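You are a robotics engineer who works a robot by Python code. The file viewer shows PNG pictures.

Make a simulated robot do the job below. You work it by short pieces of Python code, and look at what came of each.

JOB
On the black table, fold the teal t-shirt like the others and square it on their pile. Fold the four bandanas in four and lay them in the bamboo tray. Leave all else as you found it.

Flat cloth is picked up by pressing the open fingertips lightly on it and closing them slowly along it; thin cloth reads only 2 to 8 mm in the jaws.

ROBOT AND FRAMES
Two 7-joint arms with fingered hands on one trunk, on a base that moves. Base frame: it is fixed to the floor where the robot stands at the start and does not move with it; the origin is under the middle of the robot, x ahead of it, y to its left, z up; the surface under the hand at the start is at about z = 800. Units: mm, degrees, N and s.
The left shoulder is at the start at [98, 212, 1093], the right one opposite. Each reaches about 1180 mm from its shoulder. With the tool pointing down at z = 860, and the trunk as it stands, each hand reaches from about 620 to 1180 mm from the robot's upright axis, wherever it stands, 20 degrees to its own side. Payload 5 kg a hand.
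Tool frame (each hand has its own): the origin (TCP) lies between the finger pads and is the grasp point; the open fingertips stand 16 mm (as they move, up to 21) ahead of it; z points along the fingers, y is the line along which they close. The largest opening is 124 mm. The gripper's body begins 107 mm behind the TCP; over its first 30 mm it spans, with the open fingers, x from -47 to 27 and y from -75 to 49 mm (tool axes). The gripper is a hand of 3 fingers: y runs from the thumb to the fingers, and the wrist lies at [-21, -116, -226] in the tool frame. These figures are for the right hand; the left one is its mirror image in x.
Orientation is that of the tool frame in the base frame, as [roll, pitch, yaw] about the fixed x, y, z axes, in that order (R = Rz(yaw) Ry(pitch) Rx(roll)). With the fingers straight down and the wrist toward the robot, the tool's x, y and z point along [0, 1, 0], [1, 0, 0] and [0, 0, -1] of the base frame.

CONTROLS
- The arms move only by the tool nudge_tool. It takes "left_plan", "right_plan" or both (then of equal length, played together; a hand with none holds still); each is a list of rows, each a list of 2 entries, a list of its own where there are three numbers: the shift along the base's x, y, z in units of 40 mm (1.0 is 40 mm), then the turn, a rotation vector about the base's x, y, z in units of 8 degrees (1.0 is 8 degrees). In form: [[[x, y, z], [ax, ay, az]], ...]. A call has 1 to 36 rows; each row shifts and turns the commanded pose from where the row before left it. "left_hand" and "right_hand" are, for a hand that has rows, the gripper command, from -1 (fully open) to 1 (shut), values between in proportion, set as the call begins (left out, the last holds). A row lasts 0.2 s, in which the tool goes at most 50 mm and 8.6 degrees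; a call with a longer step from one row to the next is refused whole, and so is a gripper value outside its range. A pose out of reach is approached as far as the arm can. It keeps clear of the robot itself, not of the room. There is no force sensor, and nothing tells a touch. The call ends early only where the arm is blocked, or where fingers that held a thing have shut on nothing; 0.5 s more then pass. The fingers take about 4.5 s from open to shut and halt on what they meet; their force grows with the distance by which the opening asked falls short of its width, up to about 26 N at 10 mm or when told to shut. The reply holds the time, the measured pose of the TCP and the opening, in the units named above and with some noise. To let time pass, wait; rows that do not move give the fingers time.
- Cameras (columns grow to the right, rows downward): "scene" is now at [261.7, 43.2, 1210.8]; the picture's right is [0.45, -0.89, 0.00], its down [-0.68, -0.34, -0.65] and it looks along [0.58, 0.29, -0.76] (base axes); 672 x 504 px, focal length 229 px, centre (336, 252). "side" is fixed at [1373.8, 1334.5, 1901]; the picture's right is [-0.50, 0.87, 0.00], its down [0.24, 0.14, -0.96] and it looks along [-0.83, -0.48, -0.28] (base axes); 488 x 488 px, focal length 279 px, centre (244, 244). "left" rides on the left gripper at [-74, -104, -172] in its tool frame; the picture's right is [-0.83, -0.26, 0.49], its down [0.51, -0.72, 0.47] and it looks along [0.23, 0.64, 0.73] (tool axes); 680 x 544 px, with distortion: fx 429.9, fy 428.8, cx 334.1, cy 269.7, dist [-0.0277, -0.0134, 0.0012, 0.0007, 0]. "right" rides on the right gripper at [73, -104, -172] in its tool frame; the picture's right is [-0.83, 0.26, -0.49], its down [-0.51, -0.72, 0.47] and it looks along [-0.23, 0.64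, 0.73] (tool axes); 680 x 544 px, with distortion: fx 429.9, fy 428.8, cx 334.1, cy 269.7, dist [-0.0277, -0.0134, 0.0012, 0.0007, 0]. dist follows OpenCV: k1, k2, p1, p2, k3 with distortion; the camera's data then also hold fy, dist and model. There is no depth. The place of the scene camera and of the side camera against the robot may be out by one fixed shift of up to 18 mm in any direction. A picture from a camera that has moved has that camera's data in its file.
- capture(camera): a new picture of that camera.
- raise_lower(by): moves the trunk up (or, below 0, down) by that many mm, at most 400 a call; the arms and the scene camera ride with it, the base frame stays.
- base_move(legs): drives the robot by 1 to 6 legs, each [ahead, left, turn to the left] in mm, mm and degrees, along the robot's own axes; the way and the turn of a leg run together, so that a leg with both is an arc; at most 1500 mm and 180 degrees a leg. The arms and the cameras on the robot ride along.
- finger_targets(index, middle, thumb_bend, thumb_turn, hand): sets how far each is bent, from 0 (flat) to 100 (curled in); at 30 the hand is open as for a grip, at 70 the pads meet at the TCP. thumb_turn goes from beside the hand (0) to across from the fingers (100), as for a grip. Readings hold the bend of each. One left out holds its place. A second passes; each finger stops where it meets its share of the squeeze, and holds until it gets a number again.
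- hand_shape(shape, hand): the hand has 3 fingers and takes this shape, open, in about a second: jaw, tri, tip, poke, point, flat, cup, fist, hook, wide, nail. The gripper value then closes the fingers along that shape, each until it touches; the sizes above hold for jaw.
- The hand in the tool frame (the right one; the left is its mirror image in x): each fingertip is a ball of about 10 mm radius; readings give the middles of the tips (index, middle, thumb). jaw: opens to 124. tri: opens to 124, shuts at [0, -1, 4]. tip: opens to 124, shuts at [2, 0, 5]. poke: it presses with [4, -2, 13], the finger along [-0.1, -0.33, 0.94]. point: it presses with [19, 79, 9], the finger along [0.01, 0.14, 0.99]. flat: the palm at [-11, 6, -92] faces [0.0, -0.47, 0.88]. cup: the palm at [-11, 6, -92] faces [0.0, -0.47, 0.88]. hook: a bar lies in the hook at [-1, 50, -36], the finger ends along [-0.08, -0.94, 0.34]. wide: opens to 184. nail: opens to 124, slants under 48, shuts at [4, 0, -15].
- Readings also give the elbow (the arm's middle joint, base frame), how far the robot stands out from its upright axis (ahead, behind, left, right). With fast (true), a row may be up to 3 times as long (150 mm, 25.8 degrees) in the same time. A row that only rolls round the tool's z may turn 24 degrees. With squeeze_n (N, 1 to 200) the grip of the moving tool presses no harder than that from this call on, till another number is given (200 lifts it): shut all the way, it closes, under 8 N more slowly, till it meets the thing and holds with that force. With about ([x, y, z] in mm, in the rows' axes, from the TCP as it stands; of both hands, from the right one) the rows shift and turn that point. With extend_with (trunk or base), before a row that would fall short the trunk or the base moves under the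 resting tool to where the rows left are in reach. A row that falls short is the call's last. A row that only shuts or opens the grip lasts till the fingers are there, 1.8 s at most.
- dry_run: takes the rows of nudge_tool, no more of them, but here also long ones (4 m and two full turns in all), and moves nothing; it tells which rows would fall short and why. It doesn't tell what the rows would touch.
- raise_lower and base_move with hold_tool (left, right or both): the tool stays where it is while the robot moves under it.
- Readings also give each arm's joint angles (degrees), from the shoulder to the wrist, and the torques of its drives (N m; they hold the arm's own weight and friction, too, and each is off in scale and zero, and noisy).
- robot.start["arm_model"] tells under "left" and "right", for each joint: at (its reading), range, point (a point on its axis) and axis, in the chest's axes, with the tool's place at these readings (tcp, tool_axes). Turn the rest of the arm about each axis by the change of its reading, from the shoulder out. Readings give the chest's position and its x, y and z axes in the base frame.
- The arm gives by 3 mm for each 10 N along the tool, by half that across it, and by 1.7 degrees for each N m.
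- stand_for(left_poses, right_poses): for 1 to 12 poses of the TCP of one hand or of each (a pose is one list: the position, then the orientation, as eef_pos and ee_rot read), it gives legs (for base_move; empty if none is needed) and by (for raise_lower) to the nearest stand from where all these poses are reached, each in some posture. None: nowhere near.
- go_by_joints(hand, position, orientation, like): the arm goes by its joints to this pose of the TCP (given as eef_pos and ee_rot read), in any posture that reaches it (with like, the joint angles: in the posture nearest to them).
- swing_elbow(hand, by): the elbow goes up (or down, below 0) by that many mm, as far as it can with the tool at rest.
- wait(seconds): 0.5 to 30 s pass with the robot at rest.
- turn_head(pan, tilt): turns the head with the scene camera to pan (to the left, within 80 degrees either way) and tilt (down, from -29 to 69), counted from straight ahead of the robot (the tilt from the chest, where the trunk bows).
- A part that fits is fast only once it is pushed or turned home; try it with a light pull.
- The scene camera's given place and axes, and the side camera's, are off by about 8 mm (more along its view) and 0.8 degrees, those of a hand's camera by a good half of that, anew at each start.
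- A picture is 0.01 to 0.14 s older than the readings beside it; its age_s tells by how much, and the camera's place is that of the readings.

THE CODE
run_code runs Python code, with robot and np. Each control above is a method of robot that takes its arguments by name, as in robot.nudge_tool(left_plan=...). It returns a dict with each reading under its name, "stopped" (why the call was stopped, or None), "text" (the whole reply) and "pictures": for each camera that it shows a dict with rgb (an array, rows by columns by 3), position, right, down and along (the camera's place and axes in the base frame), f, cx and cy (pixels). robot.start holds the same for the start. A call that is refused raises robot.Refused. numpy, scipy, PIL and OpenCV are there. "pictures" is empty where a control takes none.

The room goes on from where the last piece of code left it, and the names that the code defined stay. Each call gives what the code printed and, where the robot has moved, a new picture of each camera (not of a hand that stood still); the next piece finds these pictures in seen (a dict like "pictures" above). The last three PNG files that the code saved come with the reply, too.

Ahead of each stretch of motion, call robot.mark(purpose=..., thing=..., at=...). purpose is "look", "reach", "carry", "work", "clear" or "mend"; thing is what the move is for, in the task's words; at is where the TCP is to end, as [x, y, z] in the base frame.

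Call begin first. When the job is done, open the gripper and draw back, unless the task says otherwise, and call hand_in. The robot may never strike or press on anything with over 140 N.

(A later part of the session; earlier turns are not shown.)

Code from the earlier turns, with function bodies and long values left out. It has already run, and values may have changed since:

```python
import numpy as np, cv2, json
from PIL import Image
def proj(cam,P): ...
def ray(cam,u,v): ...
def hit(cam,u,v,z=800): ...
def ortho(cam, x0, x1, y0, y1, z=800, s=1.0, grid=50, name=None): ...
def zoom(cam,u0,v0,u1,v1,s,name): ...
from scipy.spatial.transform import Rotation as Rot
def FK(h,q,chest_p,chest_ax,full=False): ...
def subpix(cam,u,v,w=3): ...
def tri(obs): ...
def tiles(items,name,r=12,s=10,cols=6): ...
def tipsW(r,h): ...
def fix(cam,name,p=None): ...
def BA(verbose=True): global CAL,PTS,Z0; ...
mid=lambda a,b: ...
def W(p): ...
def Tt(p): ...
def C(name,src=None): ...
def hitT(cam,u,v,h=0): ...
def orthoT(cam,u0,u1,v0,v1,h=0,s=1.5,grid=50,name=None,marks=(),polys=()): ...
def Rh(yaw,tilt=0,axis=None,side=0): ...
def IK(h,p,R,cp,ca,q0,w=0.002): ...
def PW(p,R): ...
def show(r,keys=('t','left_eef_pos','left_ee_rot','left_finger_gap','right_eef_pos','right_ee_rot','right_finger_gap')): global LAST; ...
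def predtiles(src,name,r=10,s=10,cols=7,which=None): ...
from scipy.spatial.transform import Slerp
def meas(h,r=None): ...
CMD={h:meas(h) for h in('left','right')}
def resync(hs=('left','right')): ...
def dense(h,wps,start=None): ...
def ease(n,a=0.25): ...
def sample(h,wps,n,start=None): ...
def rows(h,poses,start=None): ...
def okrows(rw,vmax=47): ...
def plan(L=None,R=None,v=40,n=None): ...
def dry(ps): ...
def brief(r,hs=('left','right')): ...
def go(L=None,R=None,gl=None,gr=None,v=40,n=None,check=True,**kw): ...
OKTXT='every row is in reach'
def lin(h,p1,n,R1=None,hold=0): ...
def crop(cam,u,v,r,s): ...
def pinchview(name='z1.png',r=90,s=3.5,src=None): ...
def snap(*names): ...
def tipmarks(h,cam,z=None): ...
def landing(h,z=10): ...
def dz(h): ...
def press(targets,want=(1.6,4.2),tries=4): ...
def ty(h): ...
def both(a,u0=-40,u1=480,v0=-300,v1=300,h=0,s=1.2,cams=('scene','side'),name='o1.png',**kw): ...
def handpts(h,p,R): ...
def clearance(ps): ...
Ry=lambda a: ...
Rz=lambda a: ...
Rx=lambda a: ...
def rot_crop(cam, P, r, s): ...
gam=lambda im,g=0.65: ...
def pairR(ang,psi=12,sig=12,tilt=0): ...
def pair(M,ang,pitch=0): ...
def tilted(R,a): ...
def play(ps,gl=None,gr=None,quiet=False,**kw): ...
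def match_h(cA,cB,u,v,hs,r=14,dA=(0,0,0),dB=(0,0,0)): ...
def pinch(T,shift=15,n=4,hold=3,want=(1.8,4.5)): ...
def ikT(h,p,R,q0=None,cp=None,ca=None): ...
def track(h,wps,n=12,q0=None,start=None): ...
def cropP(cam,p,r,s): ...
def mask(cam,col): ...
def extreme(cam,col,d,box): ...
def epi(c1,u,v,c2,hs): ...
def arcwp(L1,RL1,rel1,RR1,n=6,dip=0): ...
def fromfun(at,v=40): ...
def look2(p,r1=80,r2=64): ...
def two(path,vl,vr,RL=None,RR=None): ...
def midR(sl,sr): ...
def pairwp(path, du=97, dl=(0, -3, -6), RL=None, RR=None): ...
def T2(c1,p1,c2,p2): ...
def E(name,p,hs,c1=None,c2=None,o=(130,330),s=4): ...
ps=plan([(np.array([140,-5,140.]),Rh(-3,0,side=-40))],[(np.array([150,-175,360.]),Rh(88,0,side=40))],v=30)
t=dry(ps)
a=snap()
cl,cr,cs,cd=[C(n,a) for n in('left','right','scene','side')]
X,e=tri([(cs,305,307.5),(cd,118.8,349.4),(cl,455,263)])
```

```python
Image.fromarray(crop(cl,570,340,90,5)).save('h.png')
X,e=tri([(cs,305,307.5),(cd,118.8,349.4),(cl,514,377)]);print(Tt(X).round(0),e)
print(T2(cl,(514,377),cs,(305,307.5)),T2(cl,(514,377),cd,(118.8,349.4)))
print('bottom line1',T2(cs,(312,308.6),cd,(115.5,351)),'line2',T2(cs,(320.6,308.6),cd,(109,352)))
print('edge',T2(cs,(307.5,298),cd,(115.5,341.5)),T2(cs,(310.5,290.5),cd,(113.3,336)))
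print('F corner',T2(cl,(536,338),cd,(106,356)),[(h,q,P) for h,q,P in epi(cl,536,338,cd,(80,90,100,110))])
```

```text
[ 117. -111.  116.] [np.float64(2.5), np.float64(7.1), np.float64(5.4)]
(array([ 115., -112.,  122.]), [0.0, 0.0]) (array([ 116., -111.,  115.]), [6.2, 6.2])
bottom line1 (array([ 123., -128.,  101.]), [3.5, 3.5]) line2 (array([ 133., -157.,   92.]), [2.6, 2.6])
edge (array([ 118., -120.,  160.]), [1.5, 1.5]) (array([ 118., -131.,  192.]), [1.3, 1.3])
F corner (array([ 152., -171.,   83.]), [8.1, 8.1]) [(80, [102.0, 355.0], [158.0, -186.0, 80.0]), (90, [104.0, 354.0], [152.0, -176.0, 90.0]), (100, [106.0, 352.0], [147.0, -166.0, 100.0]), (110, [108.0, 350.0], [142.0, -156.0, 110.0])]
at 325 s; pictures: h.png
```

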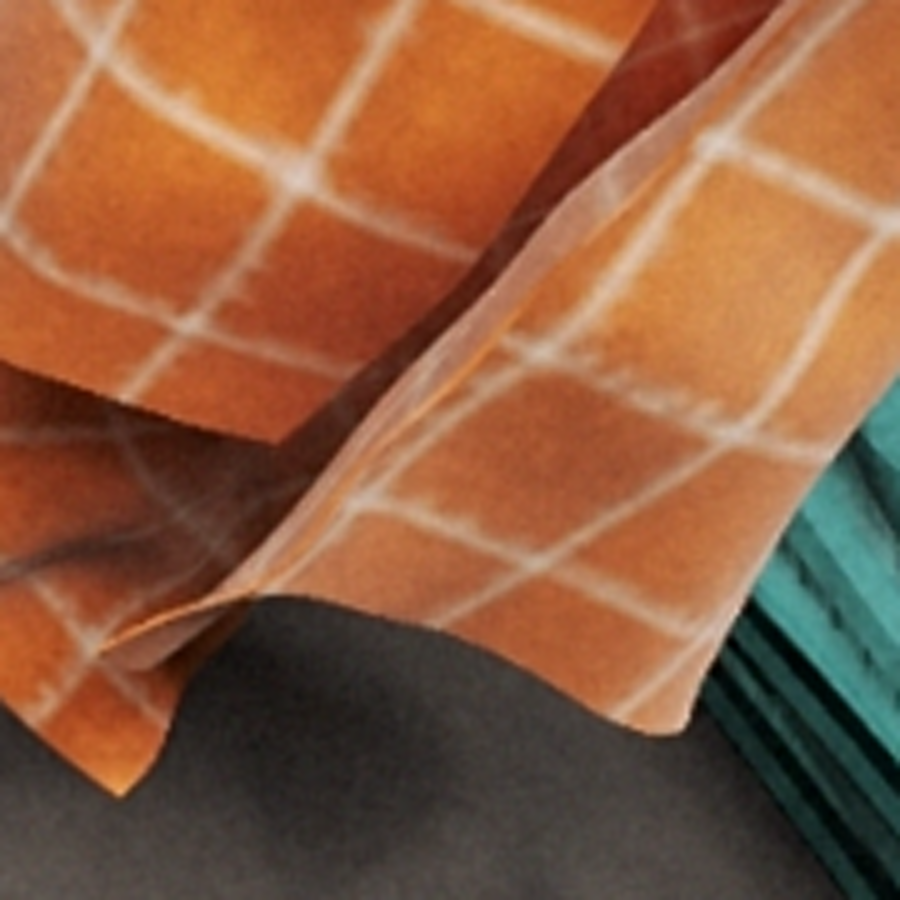

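```python
print(T2(cl,(499.6,380.6),cs,(305,307.5)))
Rg=Rh(9,0,side=-45)
r=go([(np.array([122,-50,138.]),Rg),(np.array([116,-84,135.]),Rg)],None,v=24)
a=snap('left','scene');cl2=C('left',a)
Image.fromarray(np.hstack([crop(cl2,400,370,100,4),crop(C('scene',a),305,295,33,12.13)[:800,:800]])).save('h.png')
```

```text
(array([ 121., -111.,  112.]), [1.3, 1.3])
t326.2 left T [115.6 -84.1 135.6] dev [-0.4 -0.1  0.6] [0.1 0.  0.1] gap 35.1 bend [59.0, 58.0, 58.0, 100.0] tips [[143.8, -88.6, 137.6], [140.7, -72.6, 120.8], [88.0, -90.4, 133.5]] q [72, 62, -83, 130, 15, -41, 118] elb [-215.  462.  364.]
at 326 s; pictures: scene, left, side, h.png
```

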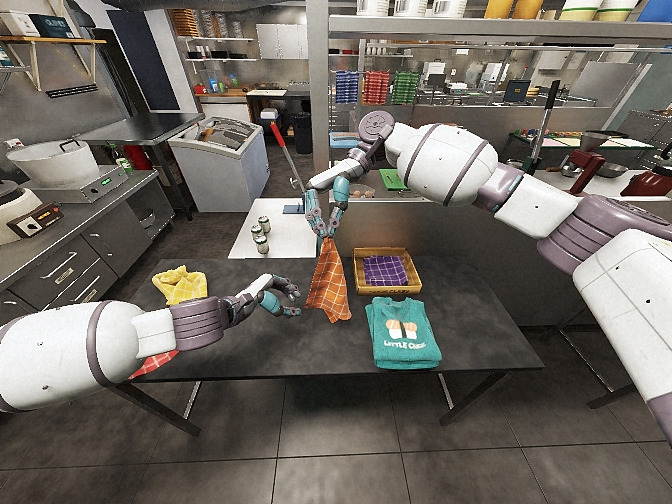

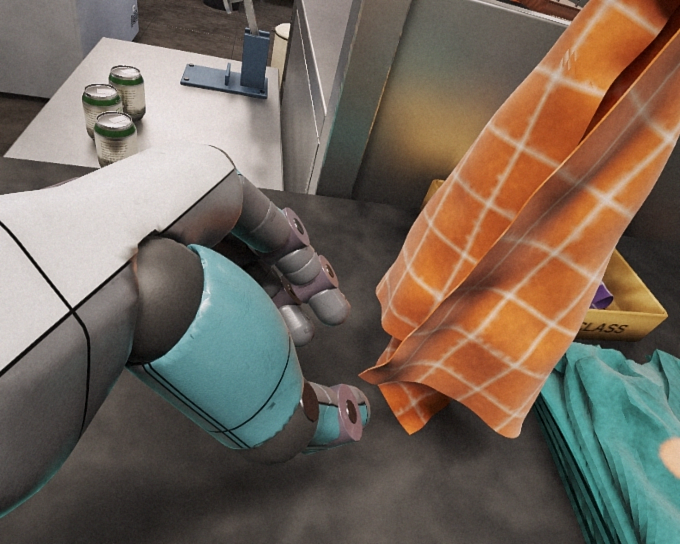

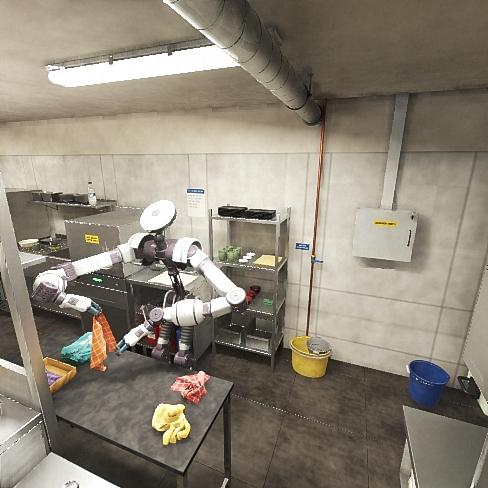

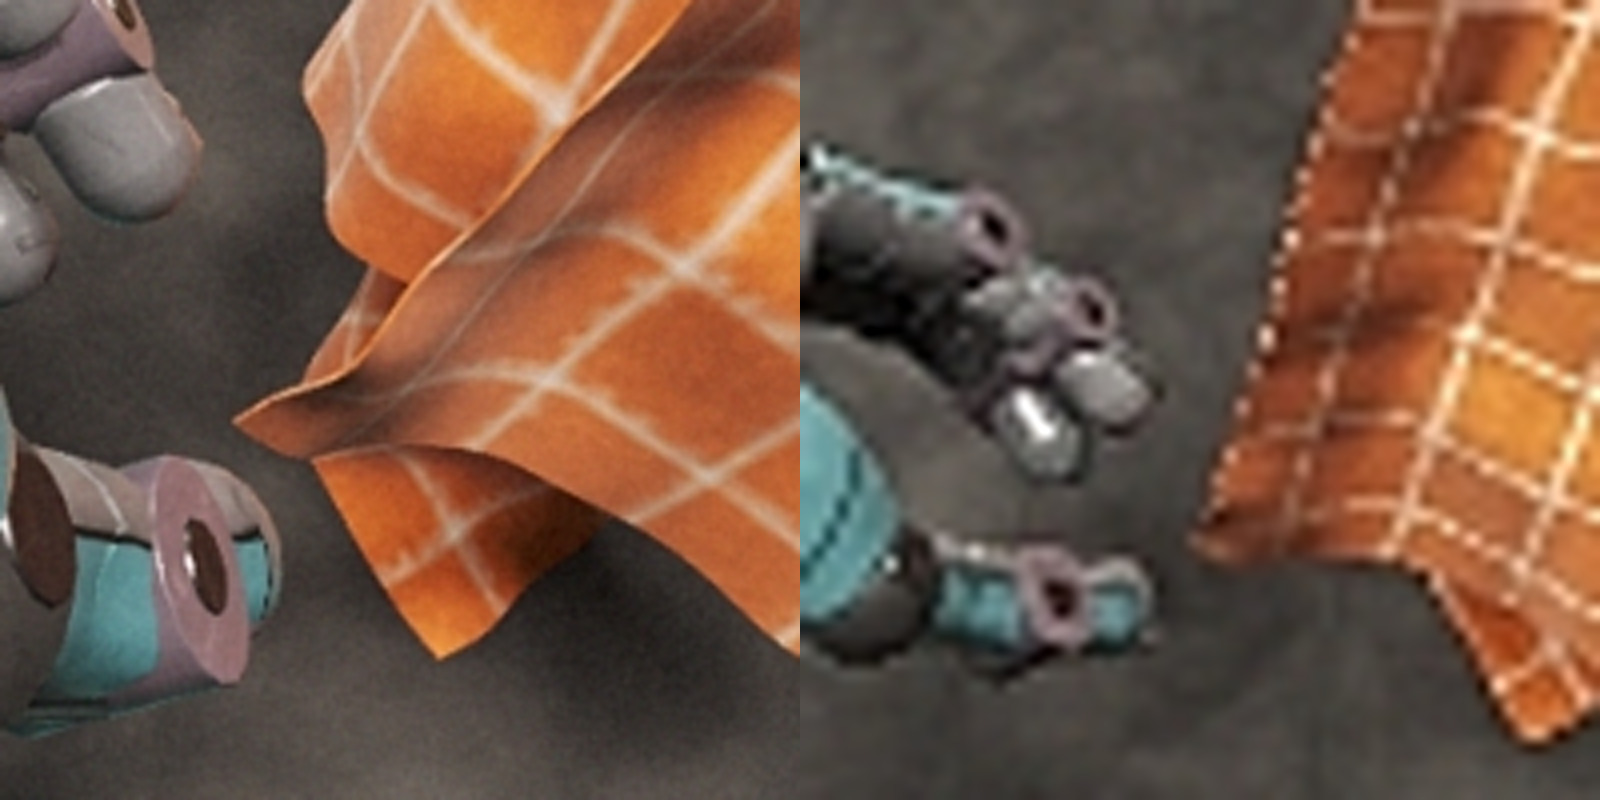

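```python
tip,e=T2(cl,(499.6,380.6),cl2,(358.3,375));print(tip,e,T2(cl2,(358.3,375),C('scene',a),(304.4,307)))
print('line2 cross',T2(cl,(551,350),cl2,(438,366)))
print('line1 cross',T2(cl2,(393,371),C('scene',a),(313,305)))
```

```text
[ 117. -105.  119.] [0.1, 0.1] (array([ 124., -109.,  110.]), [1.4, 1.4])
line2 cross (array([ 132., -161.,  109.]), [0.5, 0.5])
line1 cross (array([ 132., -133.,  106.]), [2.6, 2.6])
at 326 s; pictures: none, as the robot has not moved
```

```python
r=go([(np.array([120,-105,125.]),None),(np.array([125,-126,122.]),None)],None,v=14,quiet=True)
r=play({'left':lin('left',CMD['left'][0],1,hold=3)},1,None)
a=snap('left','scene');cl2=C('left',a)
Image.fromarray(np.hstack([crop(cl2,380,370,100,4),crop(C('scene',a),305,295,33,12.13)[:800,:800]])).save('h.png')
```

```text
t330.5 left T [ 124.2 -125.9  122. ] dev [-0.8  0.1  0. ] [ 0.1  0.  -0. ] gap 0.0 bend [70.0, 72.0, 70.0, 100.0] tips [[129.4, -136.6, 125.2], [122.6, -116.8, 107.3], [116.4, -128.2, 118.3]] q [71, 56, -82, 128, 13, -44, 118] elb [-186.  432.  333.]
at 331 s; pictures: scene, left, side, h.png
```

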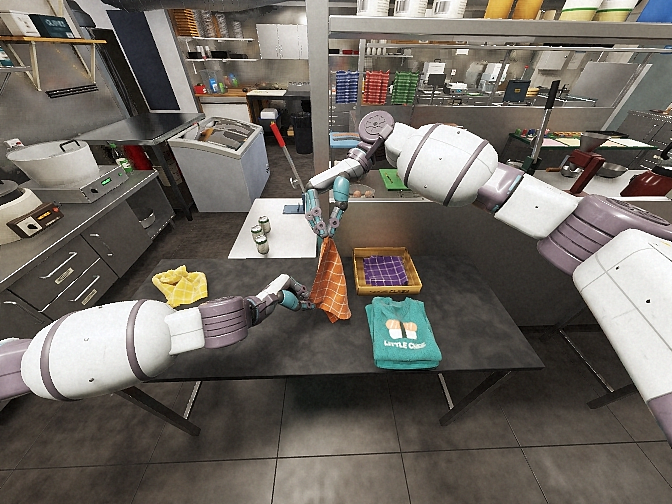

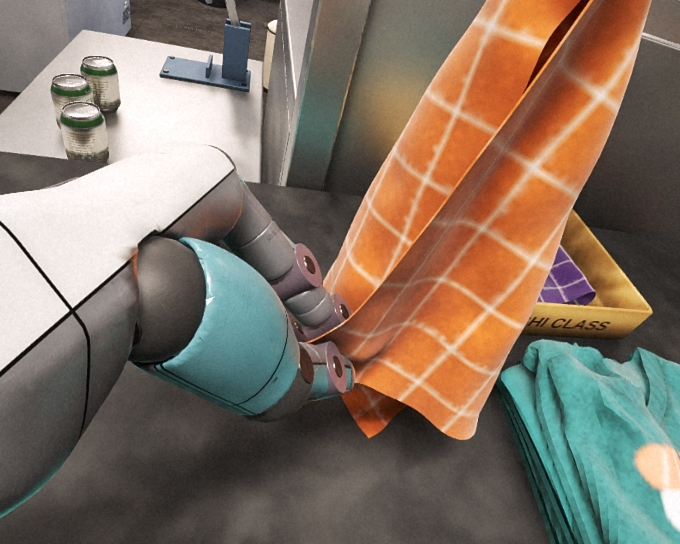

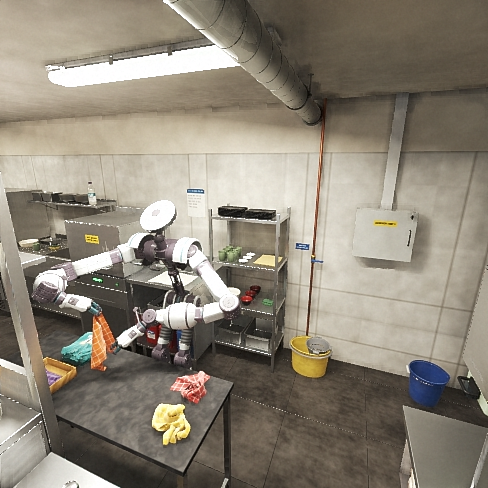

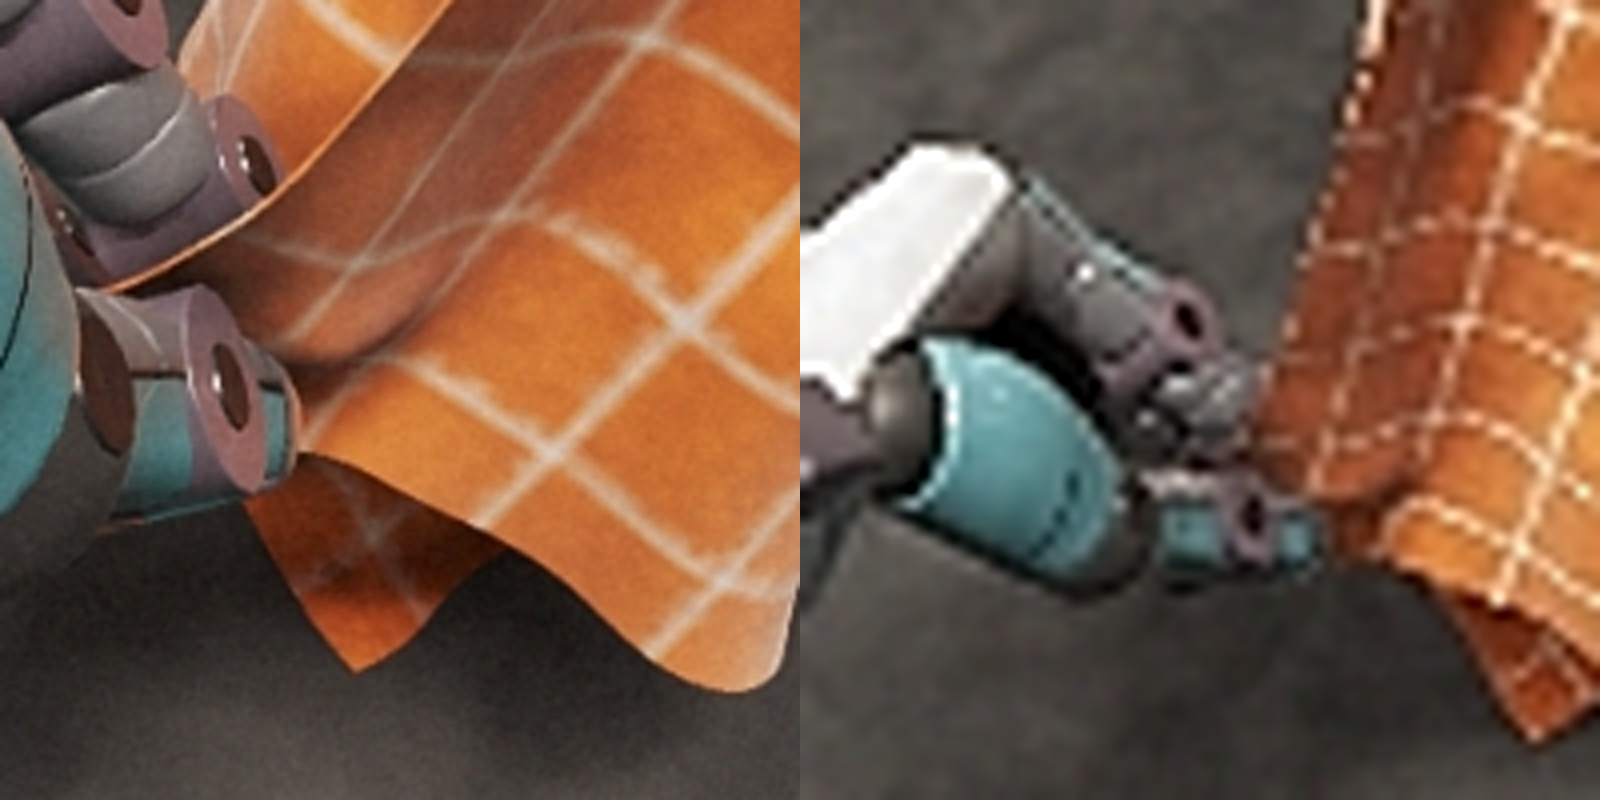

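```python
def arcwp2(L1,RL1,R1,RR1,anchor='right',dip=12):
    L0,RL0=CMD['left'];R0,RR0=CMD['right'];rel0=R0-L0;L1=np.array(L1,float);R1=np.array(R1,float);rel1=R1-L1
    gl=Slerp([0,1],Rot.from_matrix([RL0,RL1]));gr=Slerp([0,1],Rot.from_matrix([RR0,RR1]))
    m0,m1=np.linalg.norm(rel0),np.linalg.norm(rel1);a0,a1=rel0/m0,rel1/m1;w=np.arccos(np.clip(a0@a1,-1,1))
    def at(s):
        d=(np.sin((1-s)*w)*a0+np.sin(s*w)*a1)/np.sin(w);m=m0+(m1-m0)*s-dip*np.sin(np.pi*s)
        if anchor=='right': Rp=R0+(R1-R0)*s;Lp=Rp-d*m
        else: Lp=L0+(L1-L0)*s;Rp=Lp+d*m
        return (Lp,gl(s).as_matrix()),(Rp,gr(s).as_matrix())
    return at
ps=fromfun(arcwp2([110,42,312],Rh(-12,0,side=8),[110,-192,320],Rh(80,0,side=22)),v=40)
print(len(ps['left']),clearance(ps));t=dry(ps);assert t.lower().startswith(OKTXT),t
robot.mark(purpose='work',thing='spread the orange bandana',at=list(W(np.array([110,42,312.]))))
r=play(ps)
a=snap()
print(look2([110,-70,180],100,64))
```

```text
9 [139, 133, 125, 119, 116, 116, 114, 112, 112]
t334.0 left T [108.1  40.3 312. ] dev [-1.9 -1.7  0. ] [-0.  -0.2  0. ] gap 0.0 bend [70.0, 72.0, 70.0, 100.0] tips [[110.1, 30.4, 305.9], [111.5, 57.3, 310.5], [102.1, 44.4, 309.6]] q [111, 63, -87, 136, 57, -80, 61] elb [-172.  466.  519.]
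t334.0 right T [ 110.1 -189.   319.5] dev [ 0.1  3.  -0.5] [ 0.5  0.2 -0. ] gap 0.0 bend [70.0, 69.0, 70.0, 100.0] tips [[100.0, -181.6, 317.5], [121.2, -182.1, 307.1], [109.8, -194.7, 315.2]] q [99, 45, -75, 106, 116, -70, -16] elb [ -59. -681.  453.]
((187, 196), (59, 275))
at 335 s; pictures: scene, right, left, side, s.png
```

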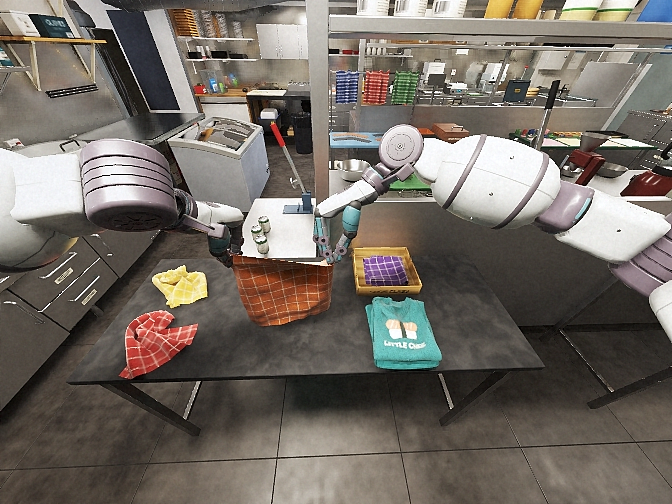

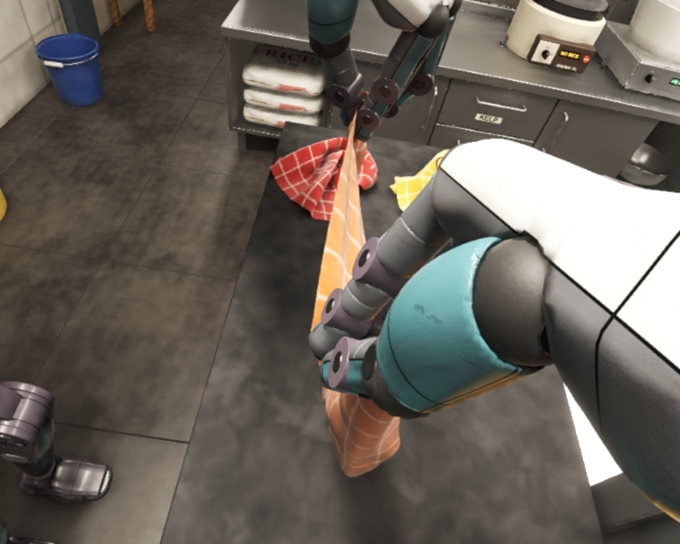

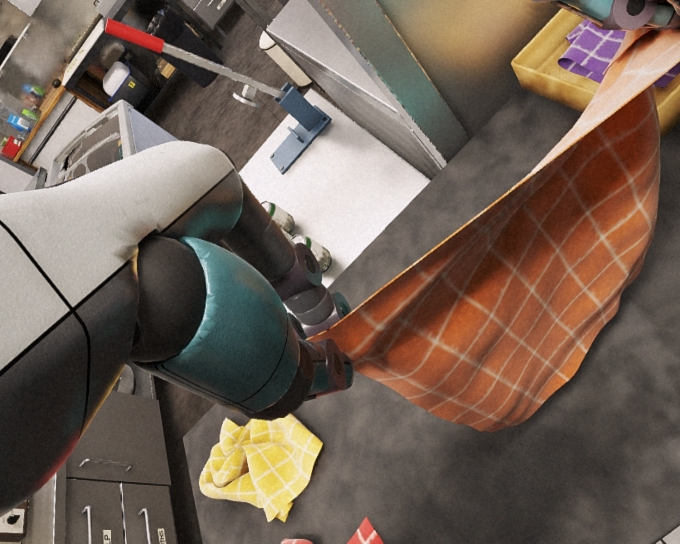

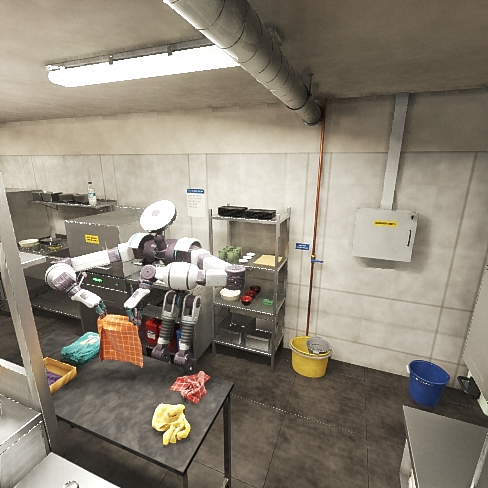

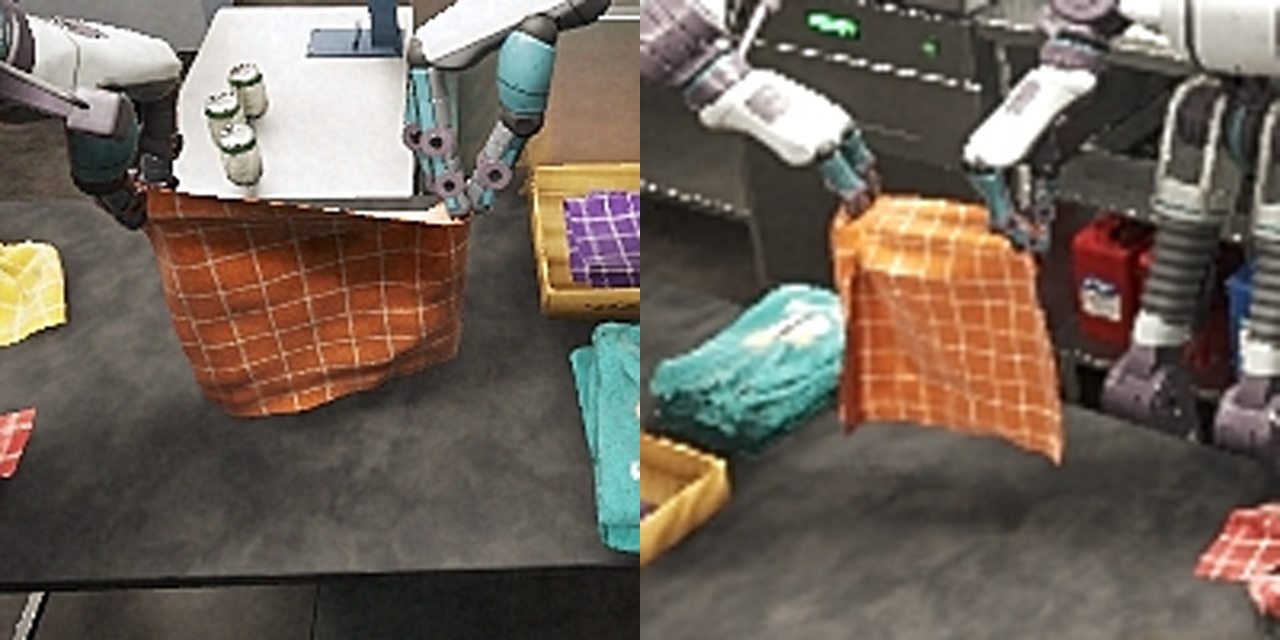

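```python
ps=plan([(np.array([110,38,312.]),Rh(8,0,side=8))],[(np.array([110,-186,320.]),Rh(15,0,side=38))],v=30)
print(len(ps['left']),clearance(ps));t=dry(ps);assert t.lower().startswith(OKTXT),t
r=play(ps)
a=snap()
print(look2([110,-70,180],100,64))
```

```text
10 [115, 121, 131, 138, 144, 150, 156, 155, 146, 142]
t338.2 left T [109.7  37.6 312.3] dev [-0.3 -0.4  0.3] [ 0.  -0.1 -0.1] gap 0.0 bend [70.0, 72.0, 70.0, 100.0] tips [[115.0, 29.0, 306.1], [107.0, 53.2, 310.5], [102.9, 38.8, 310.0]] q [110, 57, -87, 135, 55, -96, 81] elb [-129.  436.  519.]
t338.2 right T [ 111.3 -185.1  319.7] dev [ 1.3  0.9 -0.3] [-0.  -0.3 -0.1] gap 0.0 bend [70.0, 70.0, 70.0, 100.0] tips [[113.6, -172.7, 320.7], [118.5, -189.7, 304.8], [105.1, -185.8, 316.4]] q [97, 60, -81, 130, 68, -44, 74] elb [-151. -765.  464.]
((187, 196), (59, 275))
at 339 s; pictures: scene, right, left, side, s.png
```

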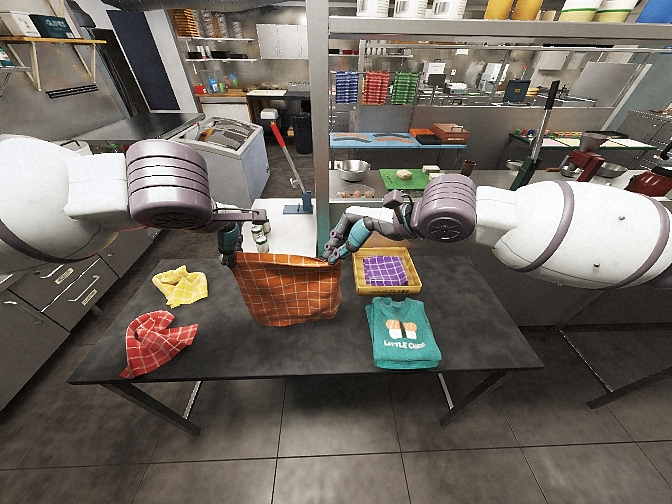

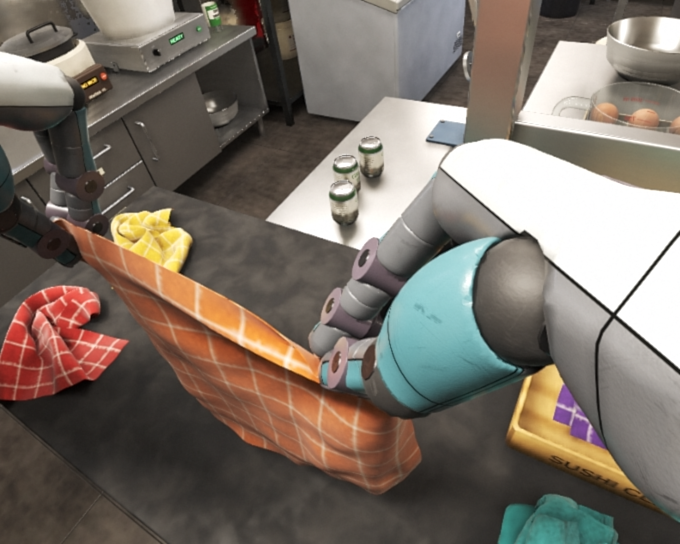

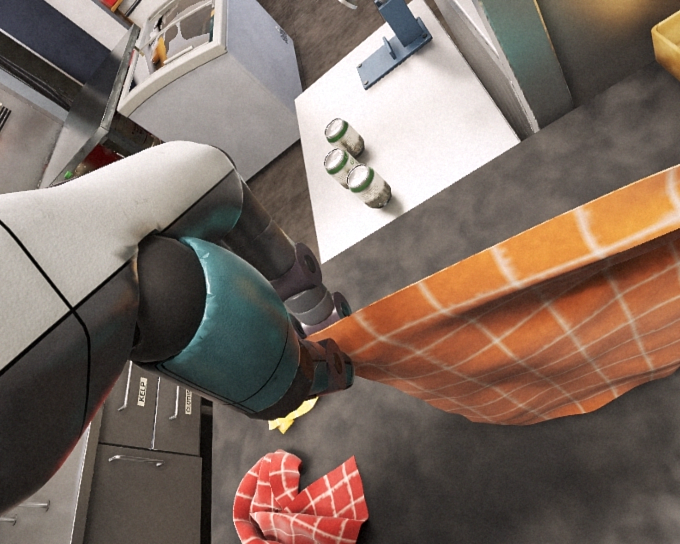

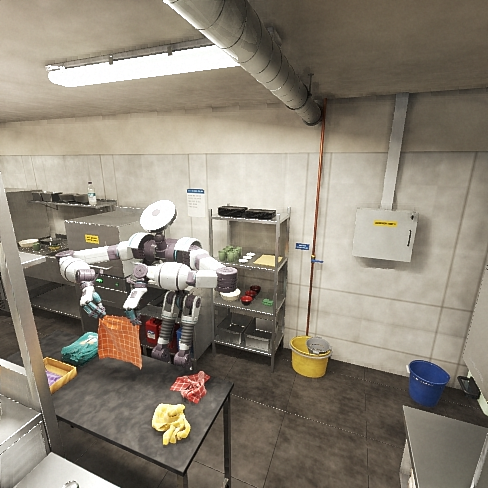

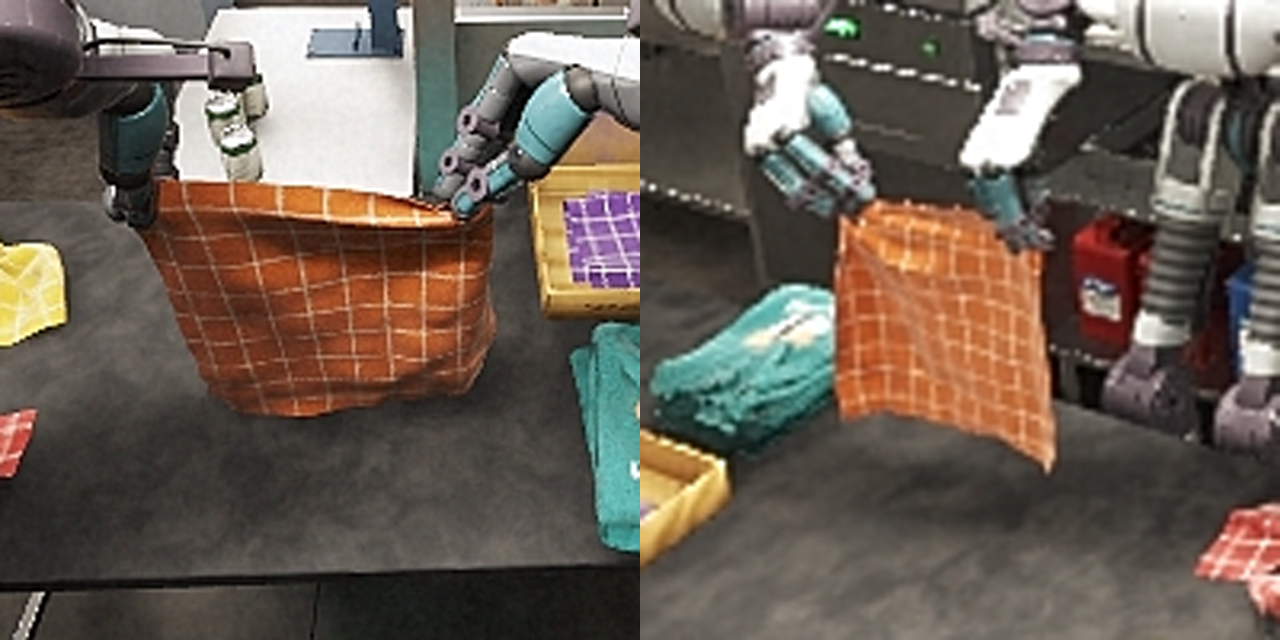

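```python
L,R=two([(120,272),(185,252),(250,198),(325,130)],38,-186)
robot.mark(purpose='work',thing='lay the orange bandana flat',at=list(W(R[-1][0])))
r=go(L,R,v=32)
a=snap()
def three(u0=60,u1=340,v0=-280,v1=120,s=1.6,dh=0):
    Image.fromarray(np.hstack([orthoT(C('scene',a),u0,u1,v0,v1,h=dh,s=s),orthoT(C('left',a),u0,u1,v0,v1,h=-4+dh,s=s),orthoT(C('right',a),u0,u1,v0,v1,h=4+dh,s=s)])).save('o1.png')
three()
print(look2([220,-70,50],70,50))
```

```text
t341.8 left T [324.4  37.5 125. ] dev [-0.6 -0.5  1. ] [ 0.1 -0.1 -0.1] gap 0.0 bend [70.0, 72.0, 70.0, 100.0] tips [[329.7, 28.8, 118.8], [321.7, 53.1, 123.2], [317.6, 38.6, 122.7]] q [99, 43, -95, 99, 42, -73, 72] elb [-53. 356. 441.]
t341.8 right T [ 325.4 -185.3  129.5] dev [ 0.4  0.7 -0.5] [-0.1 -0.1 -0.2] gap 0.0 bend [70.0, 70.0, 70.0, 100.0] tips [[327.8, -172.9, 130.5], [332.6, -189.9, 114.6], [319.2, -186.0, 126.2]] q [88, 42, -86, 89, 84, -29, 40] elb [ -63. -663.  381.]
((225, 224), (60, 323))
at 342 s; pictures: scene, right, left, side, o1.png, s.png
```

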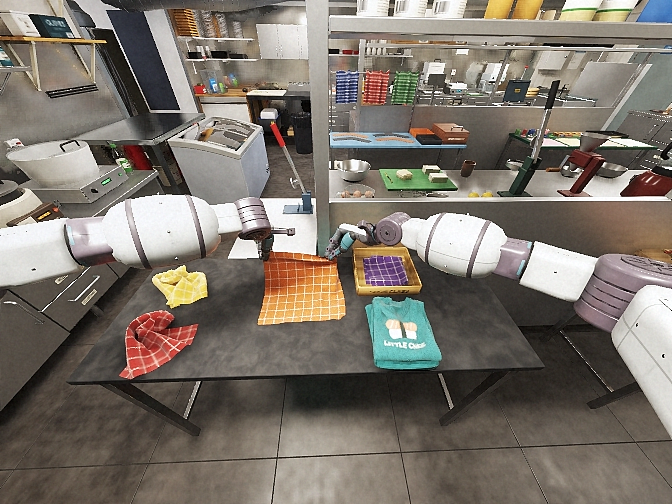

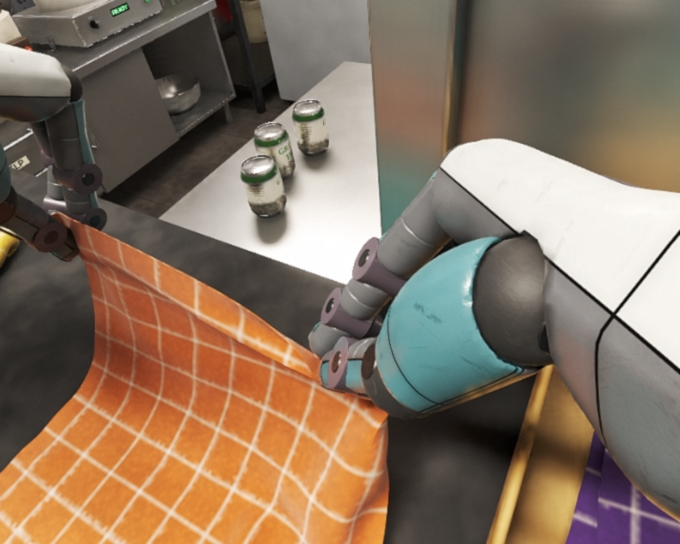

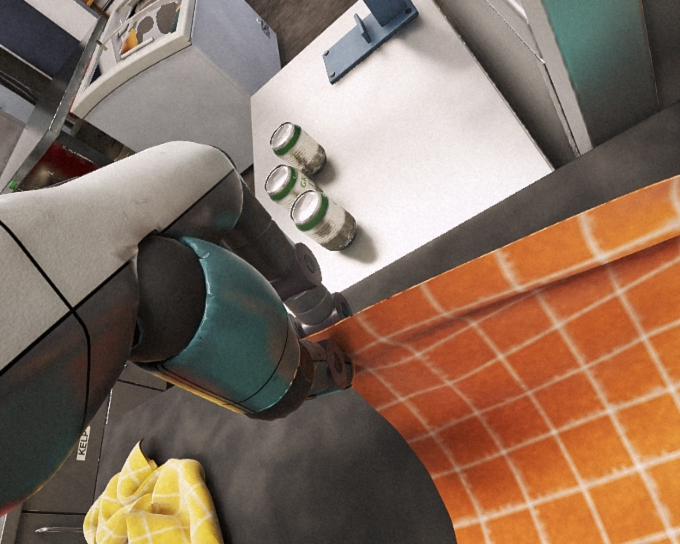

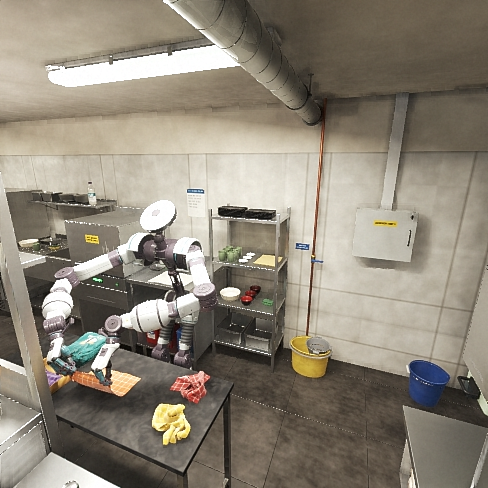

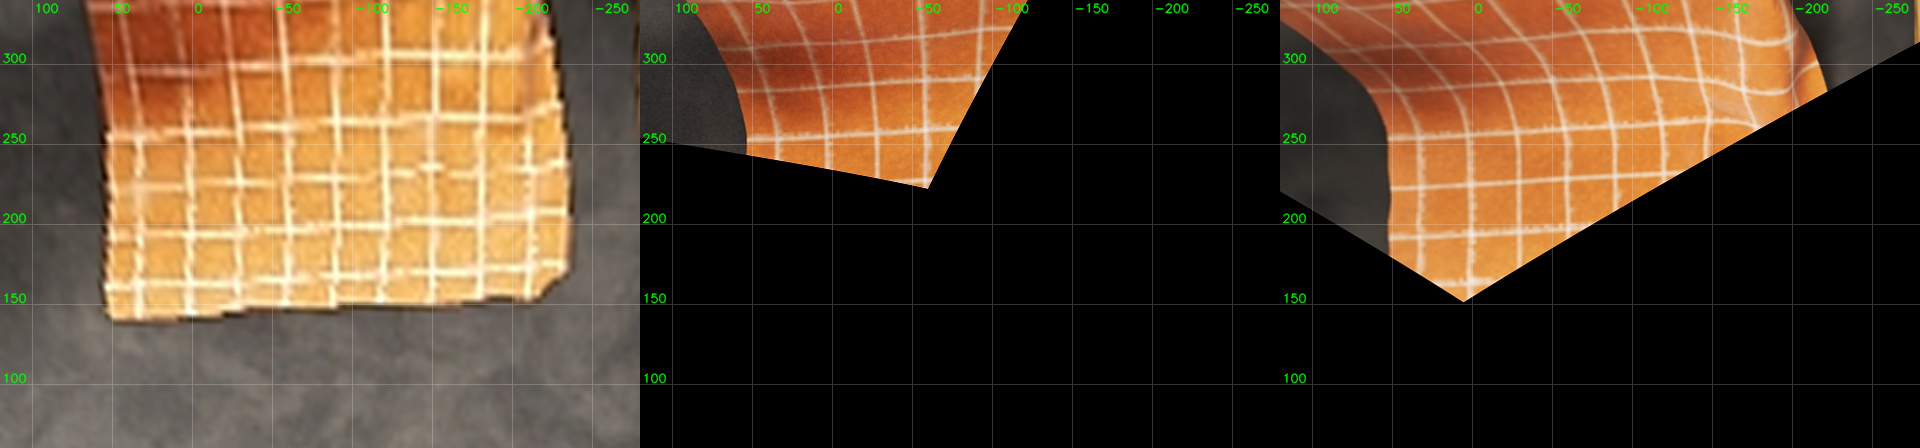

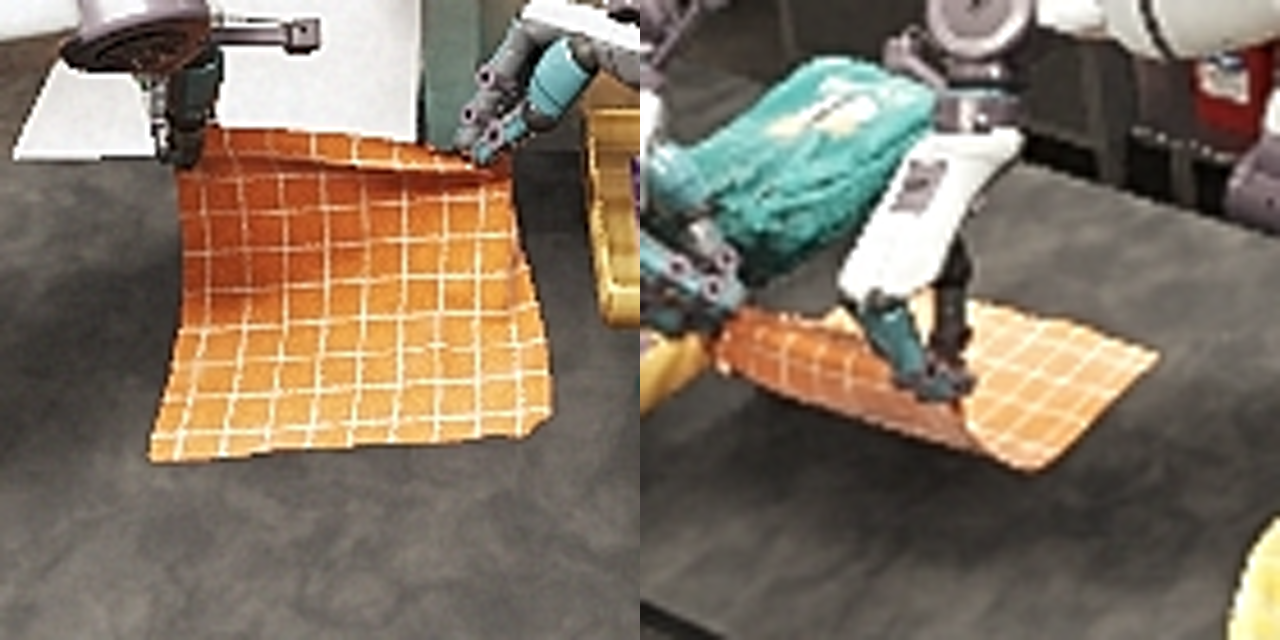

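```python
L=[(np.array([305,37,106.]),Rh(4,3,side=8)),(np.array([271,36,72.]),Rh(0,9,side=9)),(np.array([224,35,42.]),Rh(-5,15,side=10)),(np.array([186,34,30.]),Rh(-8,20,side=10))]
R=[(np.array([318,-186,112.]),Rh(28,0,side=32)),(np.array([285,-187,78.]),Rh(48,0,side=20)),(np.array([238,-188,49.]),Rh(66,0,side=8)),(np.array([198,-190,38.]),Rh(78,0,side=0))]
ps=plan(L,R,v=26);print(len(ps['left']),clearance(ps));t=dry(ps);assert t.lower().startswith(OKTXT),t
robot.mark(purpose='work',thing='fold the orange bandana in half',at=list(W(np.array([176,-191,30.]))))
r=play(ps)
a=snap();three()
print(look2([200,-80,30],70,40))
```

```text
11 [144, 149, 157, 150, 144, 137, 130, 122, 113, 108, 106]
t344.6 left T [184.5  32.8  29.9] dev [-1.5 -1.2 -0.1] [-0.1  0.1  0. ] gap 0.0 bend [70.0, 72.0, 70.0, 100.0] tips [[189.2, 22.9, 25.2], [186.7, 48.5, 28.5], [179.4, 35.6, 25.5]] q [84, 54, -103, 120, -4, -67, 89] elb [-147.  423.  373.]
t344.6 right T [ 198.6 -188.5   37.1] dev [ 0.6  1.5 -0.9] [ 0.2 -0.1 -0.1] gap 0.0 bend [70.0, 69.0, 70.0, 100.0] tips [[190.9, -180.6, 31.9], [213.6, -184.4, 30.7], [199.1, -193.9, 34.2]] q [87, 41, -90, 97, 88, -44, -28] elb [ -62. -653.  365.]
((228, 232), (72, 333))
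at 345 s; pictures: scene, right, left, side, o1.png, s.png
```

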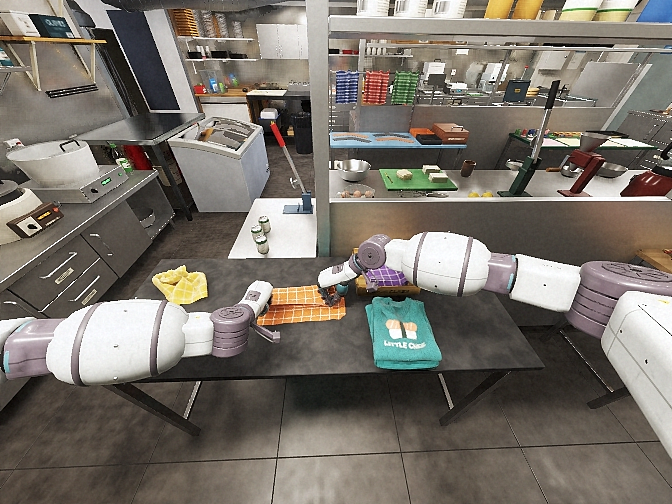

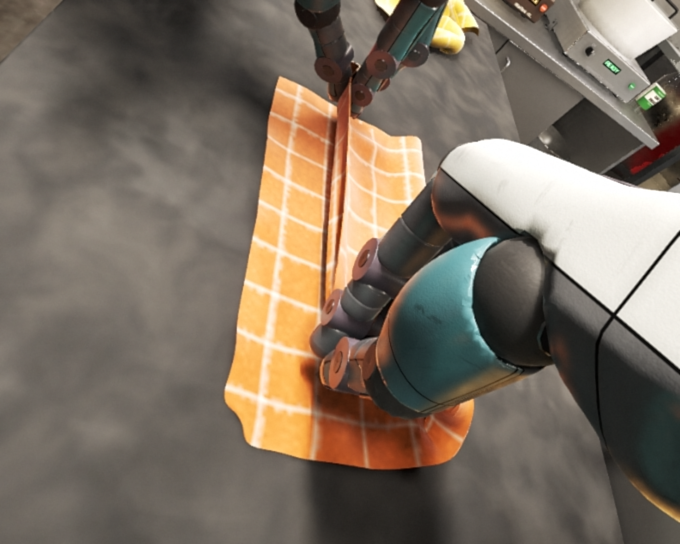

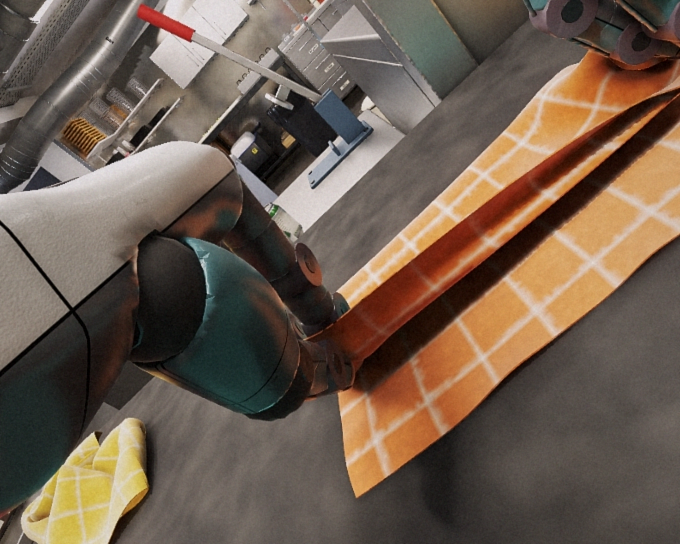

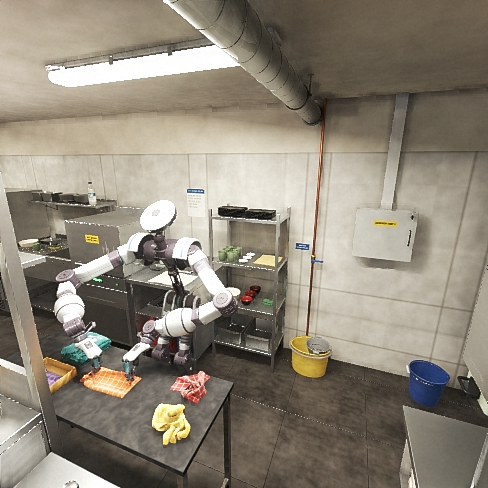

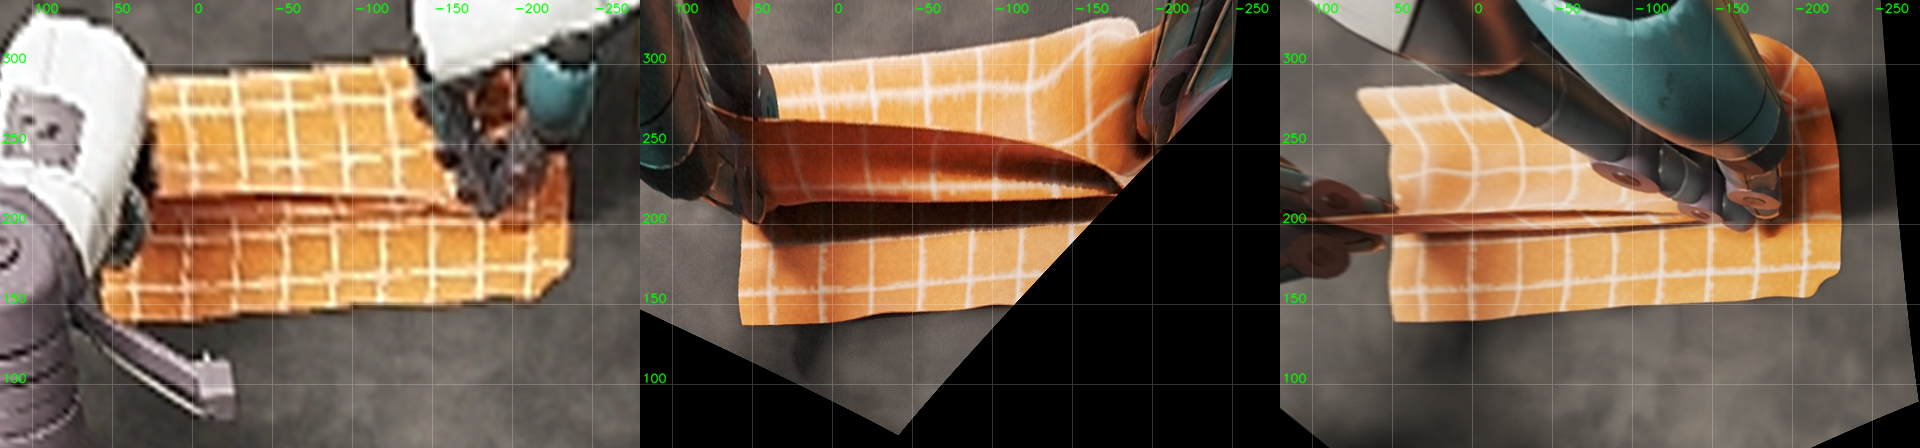

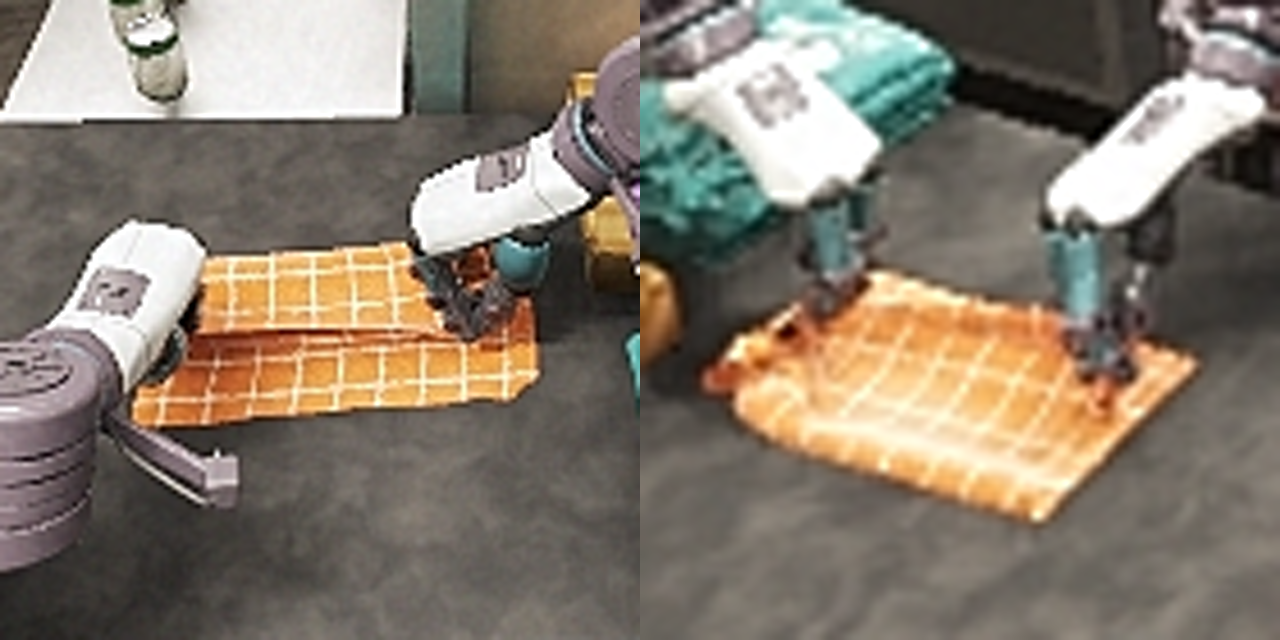

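```python
r=go([(np.array([171,33,22.]),None)],[(np.array([176,-191,29.]),None)],v=14,quiet=True)
robot.mark(purpose='clear',thing='orange bandana, first fold',at=list(W(np.array([190,-225,100.]))))
pl,pr=CMD['left'][0],CMD['right'][0]
ps={'left':lin('left',pl,1,hold=2),'right':lin('right',pr,1,hold=2)}
L=[(pl+[-20,4,1],None),(pl+[-40,10,12],None),(np.array([110,70,85.]),Rh(-30,8,side=5))]
R=[(pr+[0,-25,0],None),(pr+[0,-55,6],None),(np.array([180,-240,105.]),Rh(80))]
p2=plan(L,R,v=26)
for h in ps: ps[h]+=p2[h]
print(clearance(ps))
r=play(ps,0.72,0.72)
a=snap();three(dh=4)
print(look2([220,-90,30],70,40))
```

```text
[104, 104, 104, 114, 138, 164, 183, 187, 190, 190, 189, 188]
t349.1 left T [109.6  70.3  85.6] dev [-0.4  0.3  0.6] [ 0.  -0.1 -0. ] gap 19.5 bend [64.0, 64.0, 63.0, 100.0] tips [[122.4, 54.0, 83.1], [133.5, 74.2, 84.5], [93.5, 80.6, 79.8]] q [100, 70, -111, 128, 23, -40, 59] elb [-229.  493.  465.]
t349.1 right T [ 181.  -238.9  104. ] dev [ 1.   1.1 -1. ] [ 0.1 -0.2 -0.4] gap 17.4 bend [65.0, 64.0, 65.0, 100.0] tips [[176.6, -220.2, 99.2], [200.0, -224.3, 99.3], [177.6, -257.5, 99.8]] q [91, 48, -88, 104, 93, -48, -31] elb [ -89. -701.  403.]
((232, 227), (67, 335))
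at 349 s; pictures: scene, right, left, side, o1.png, s.png
```

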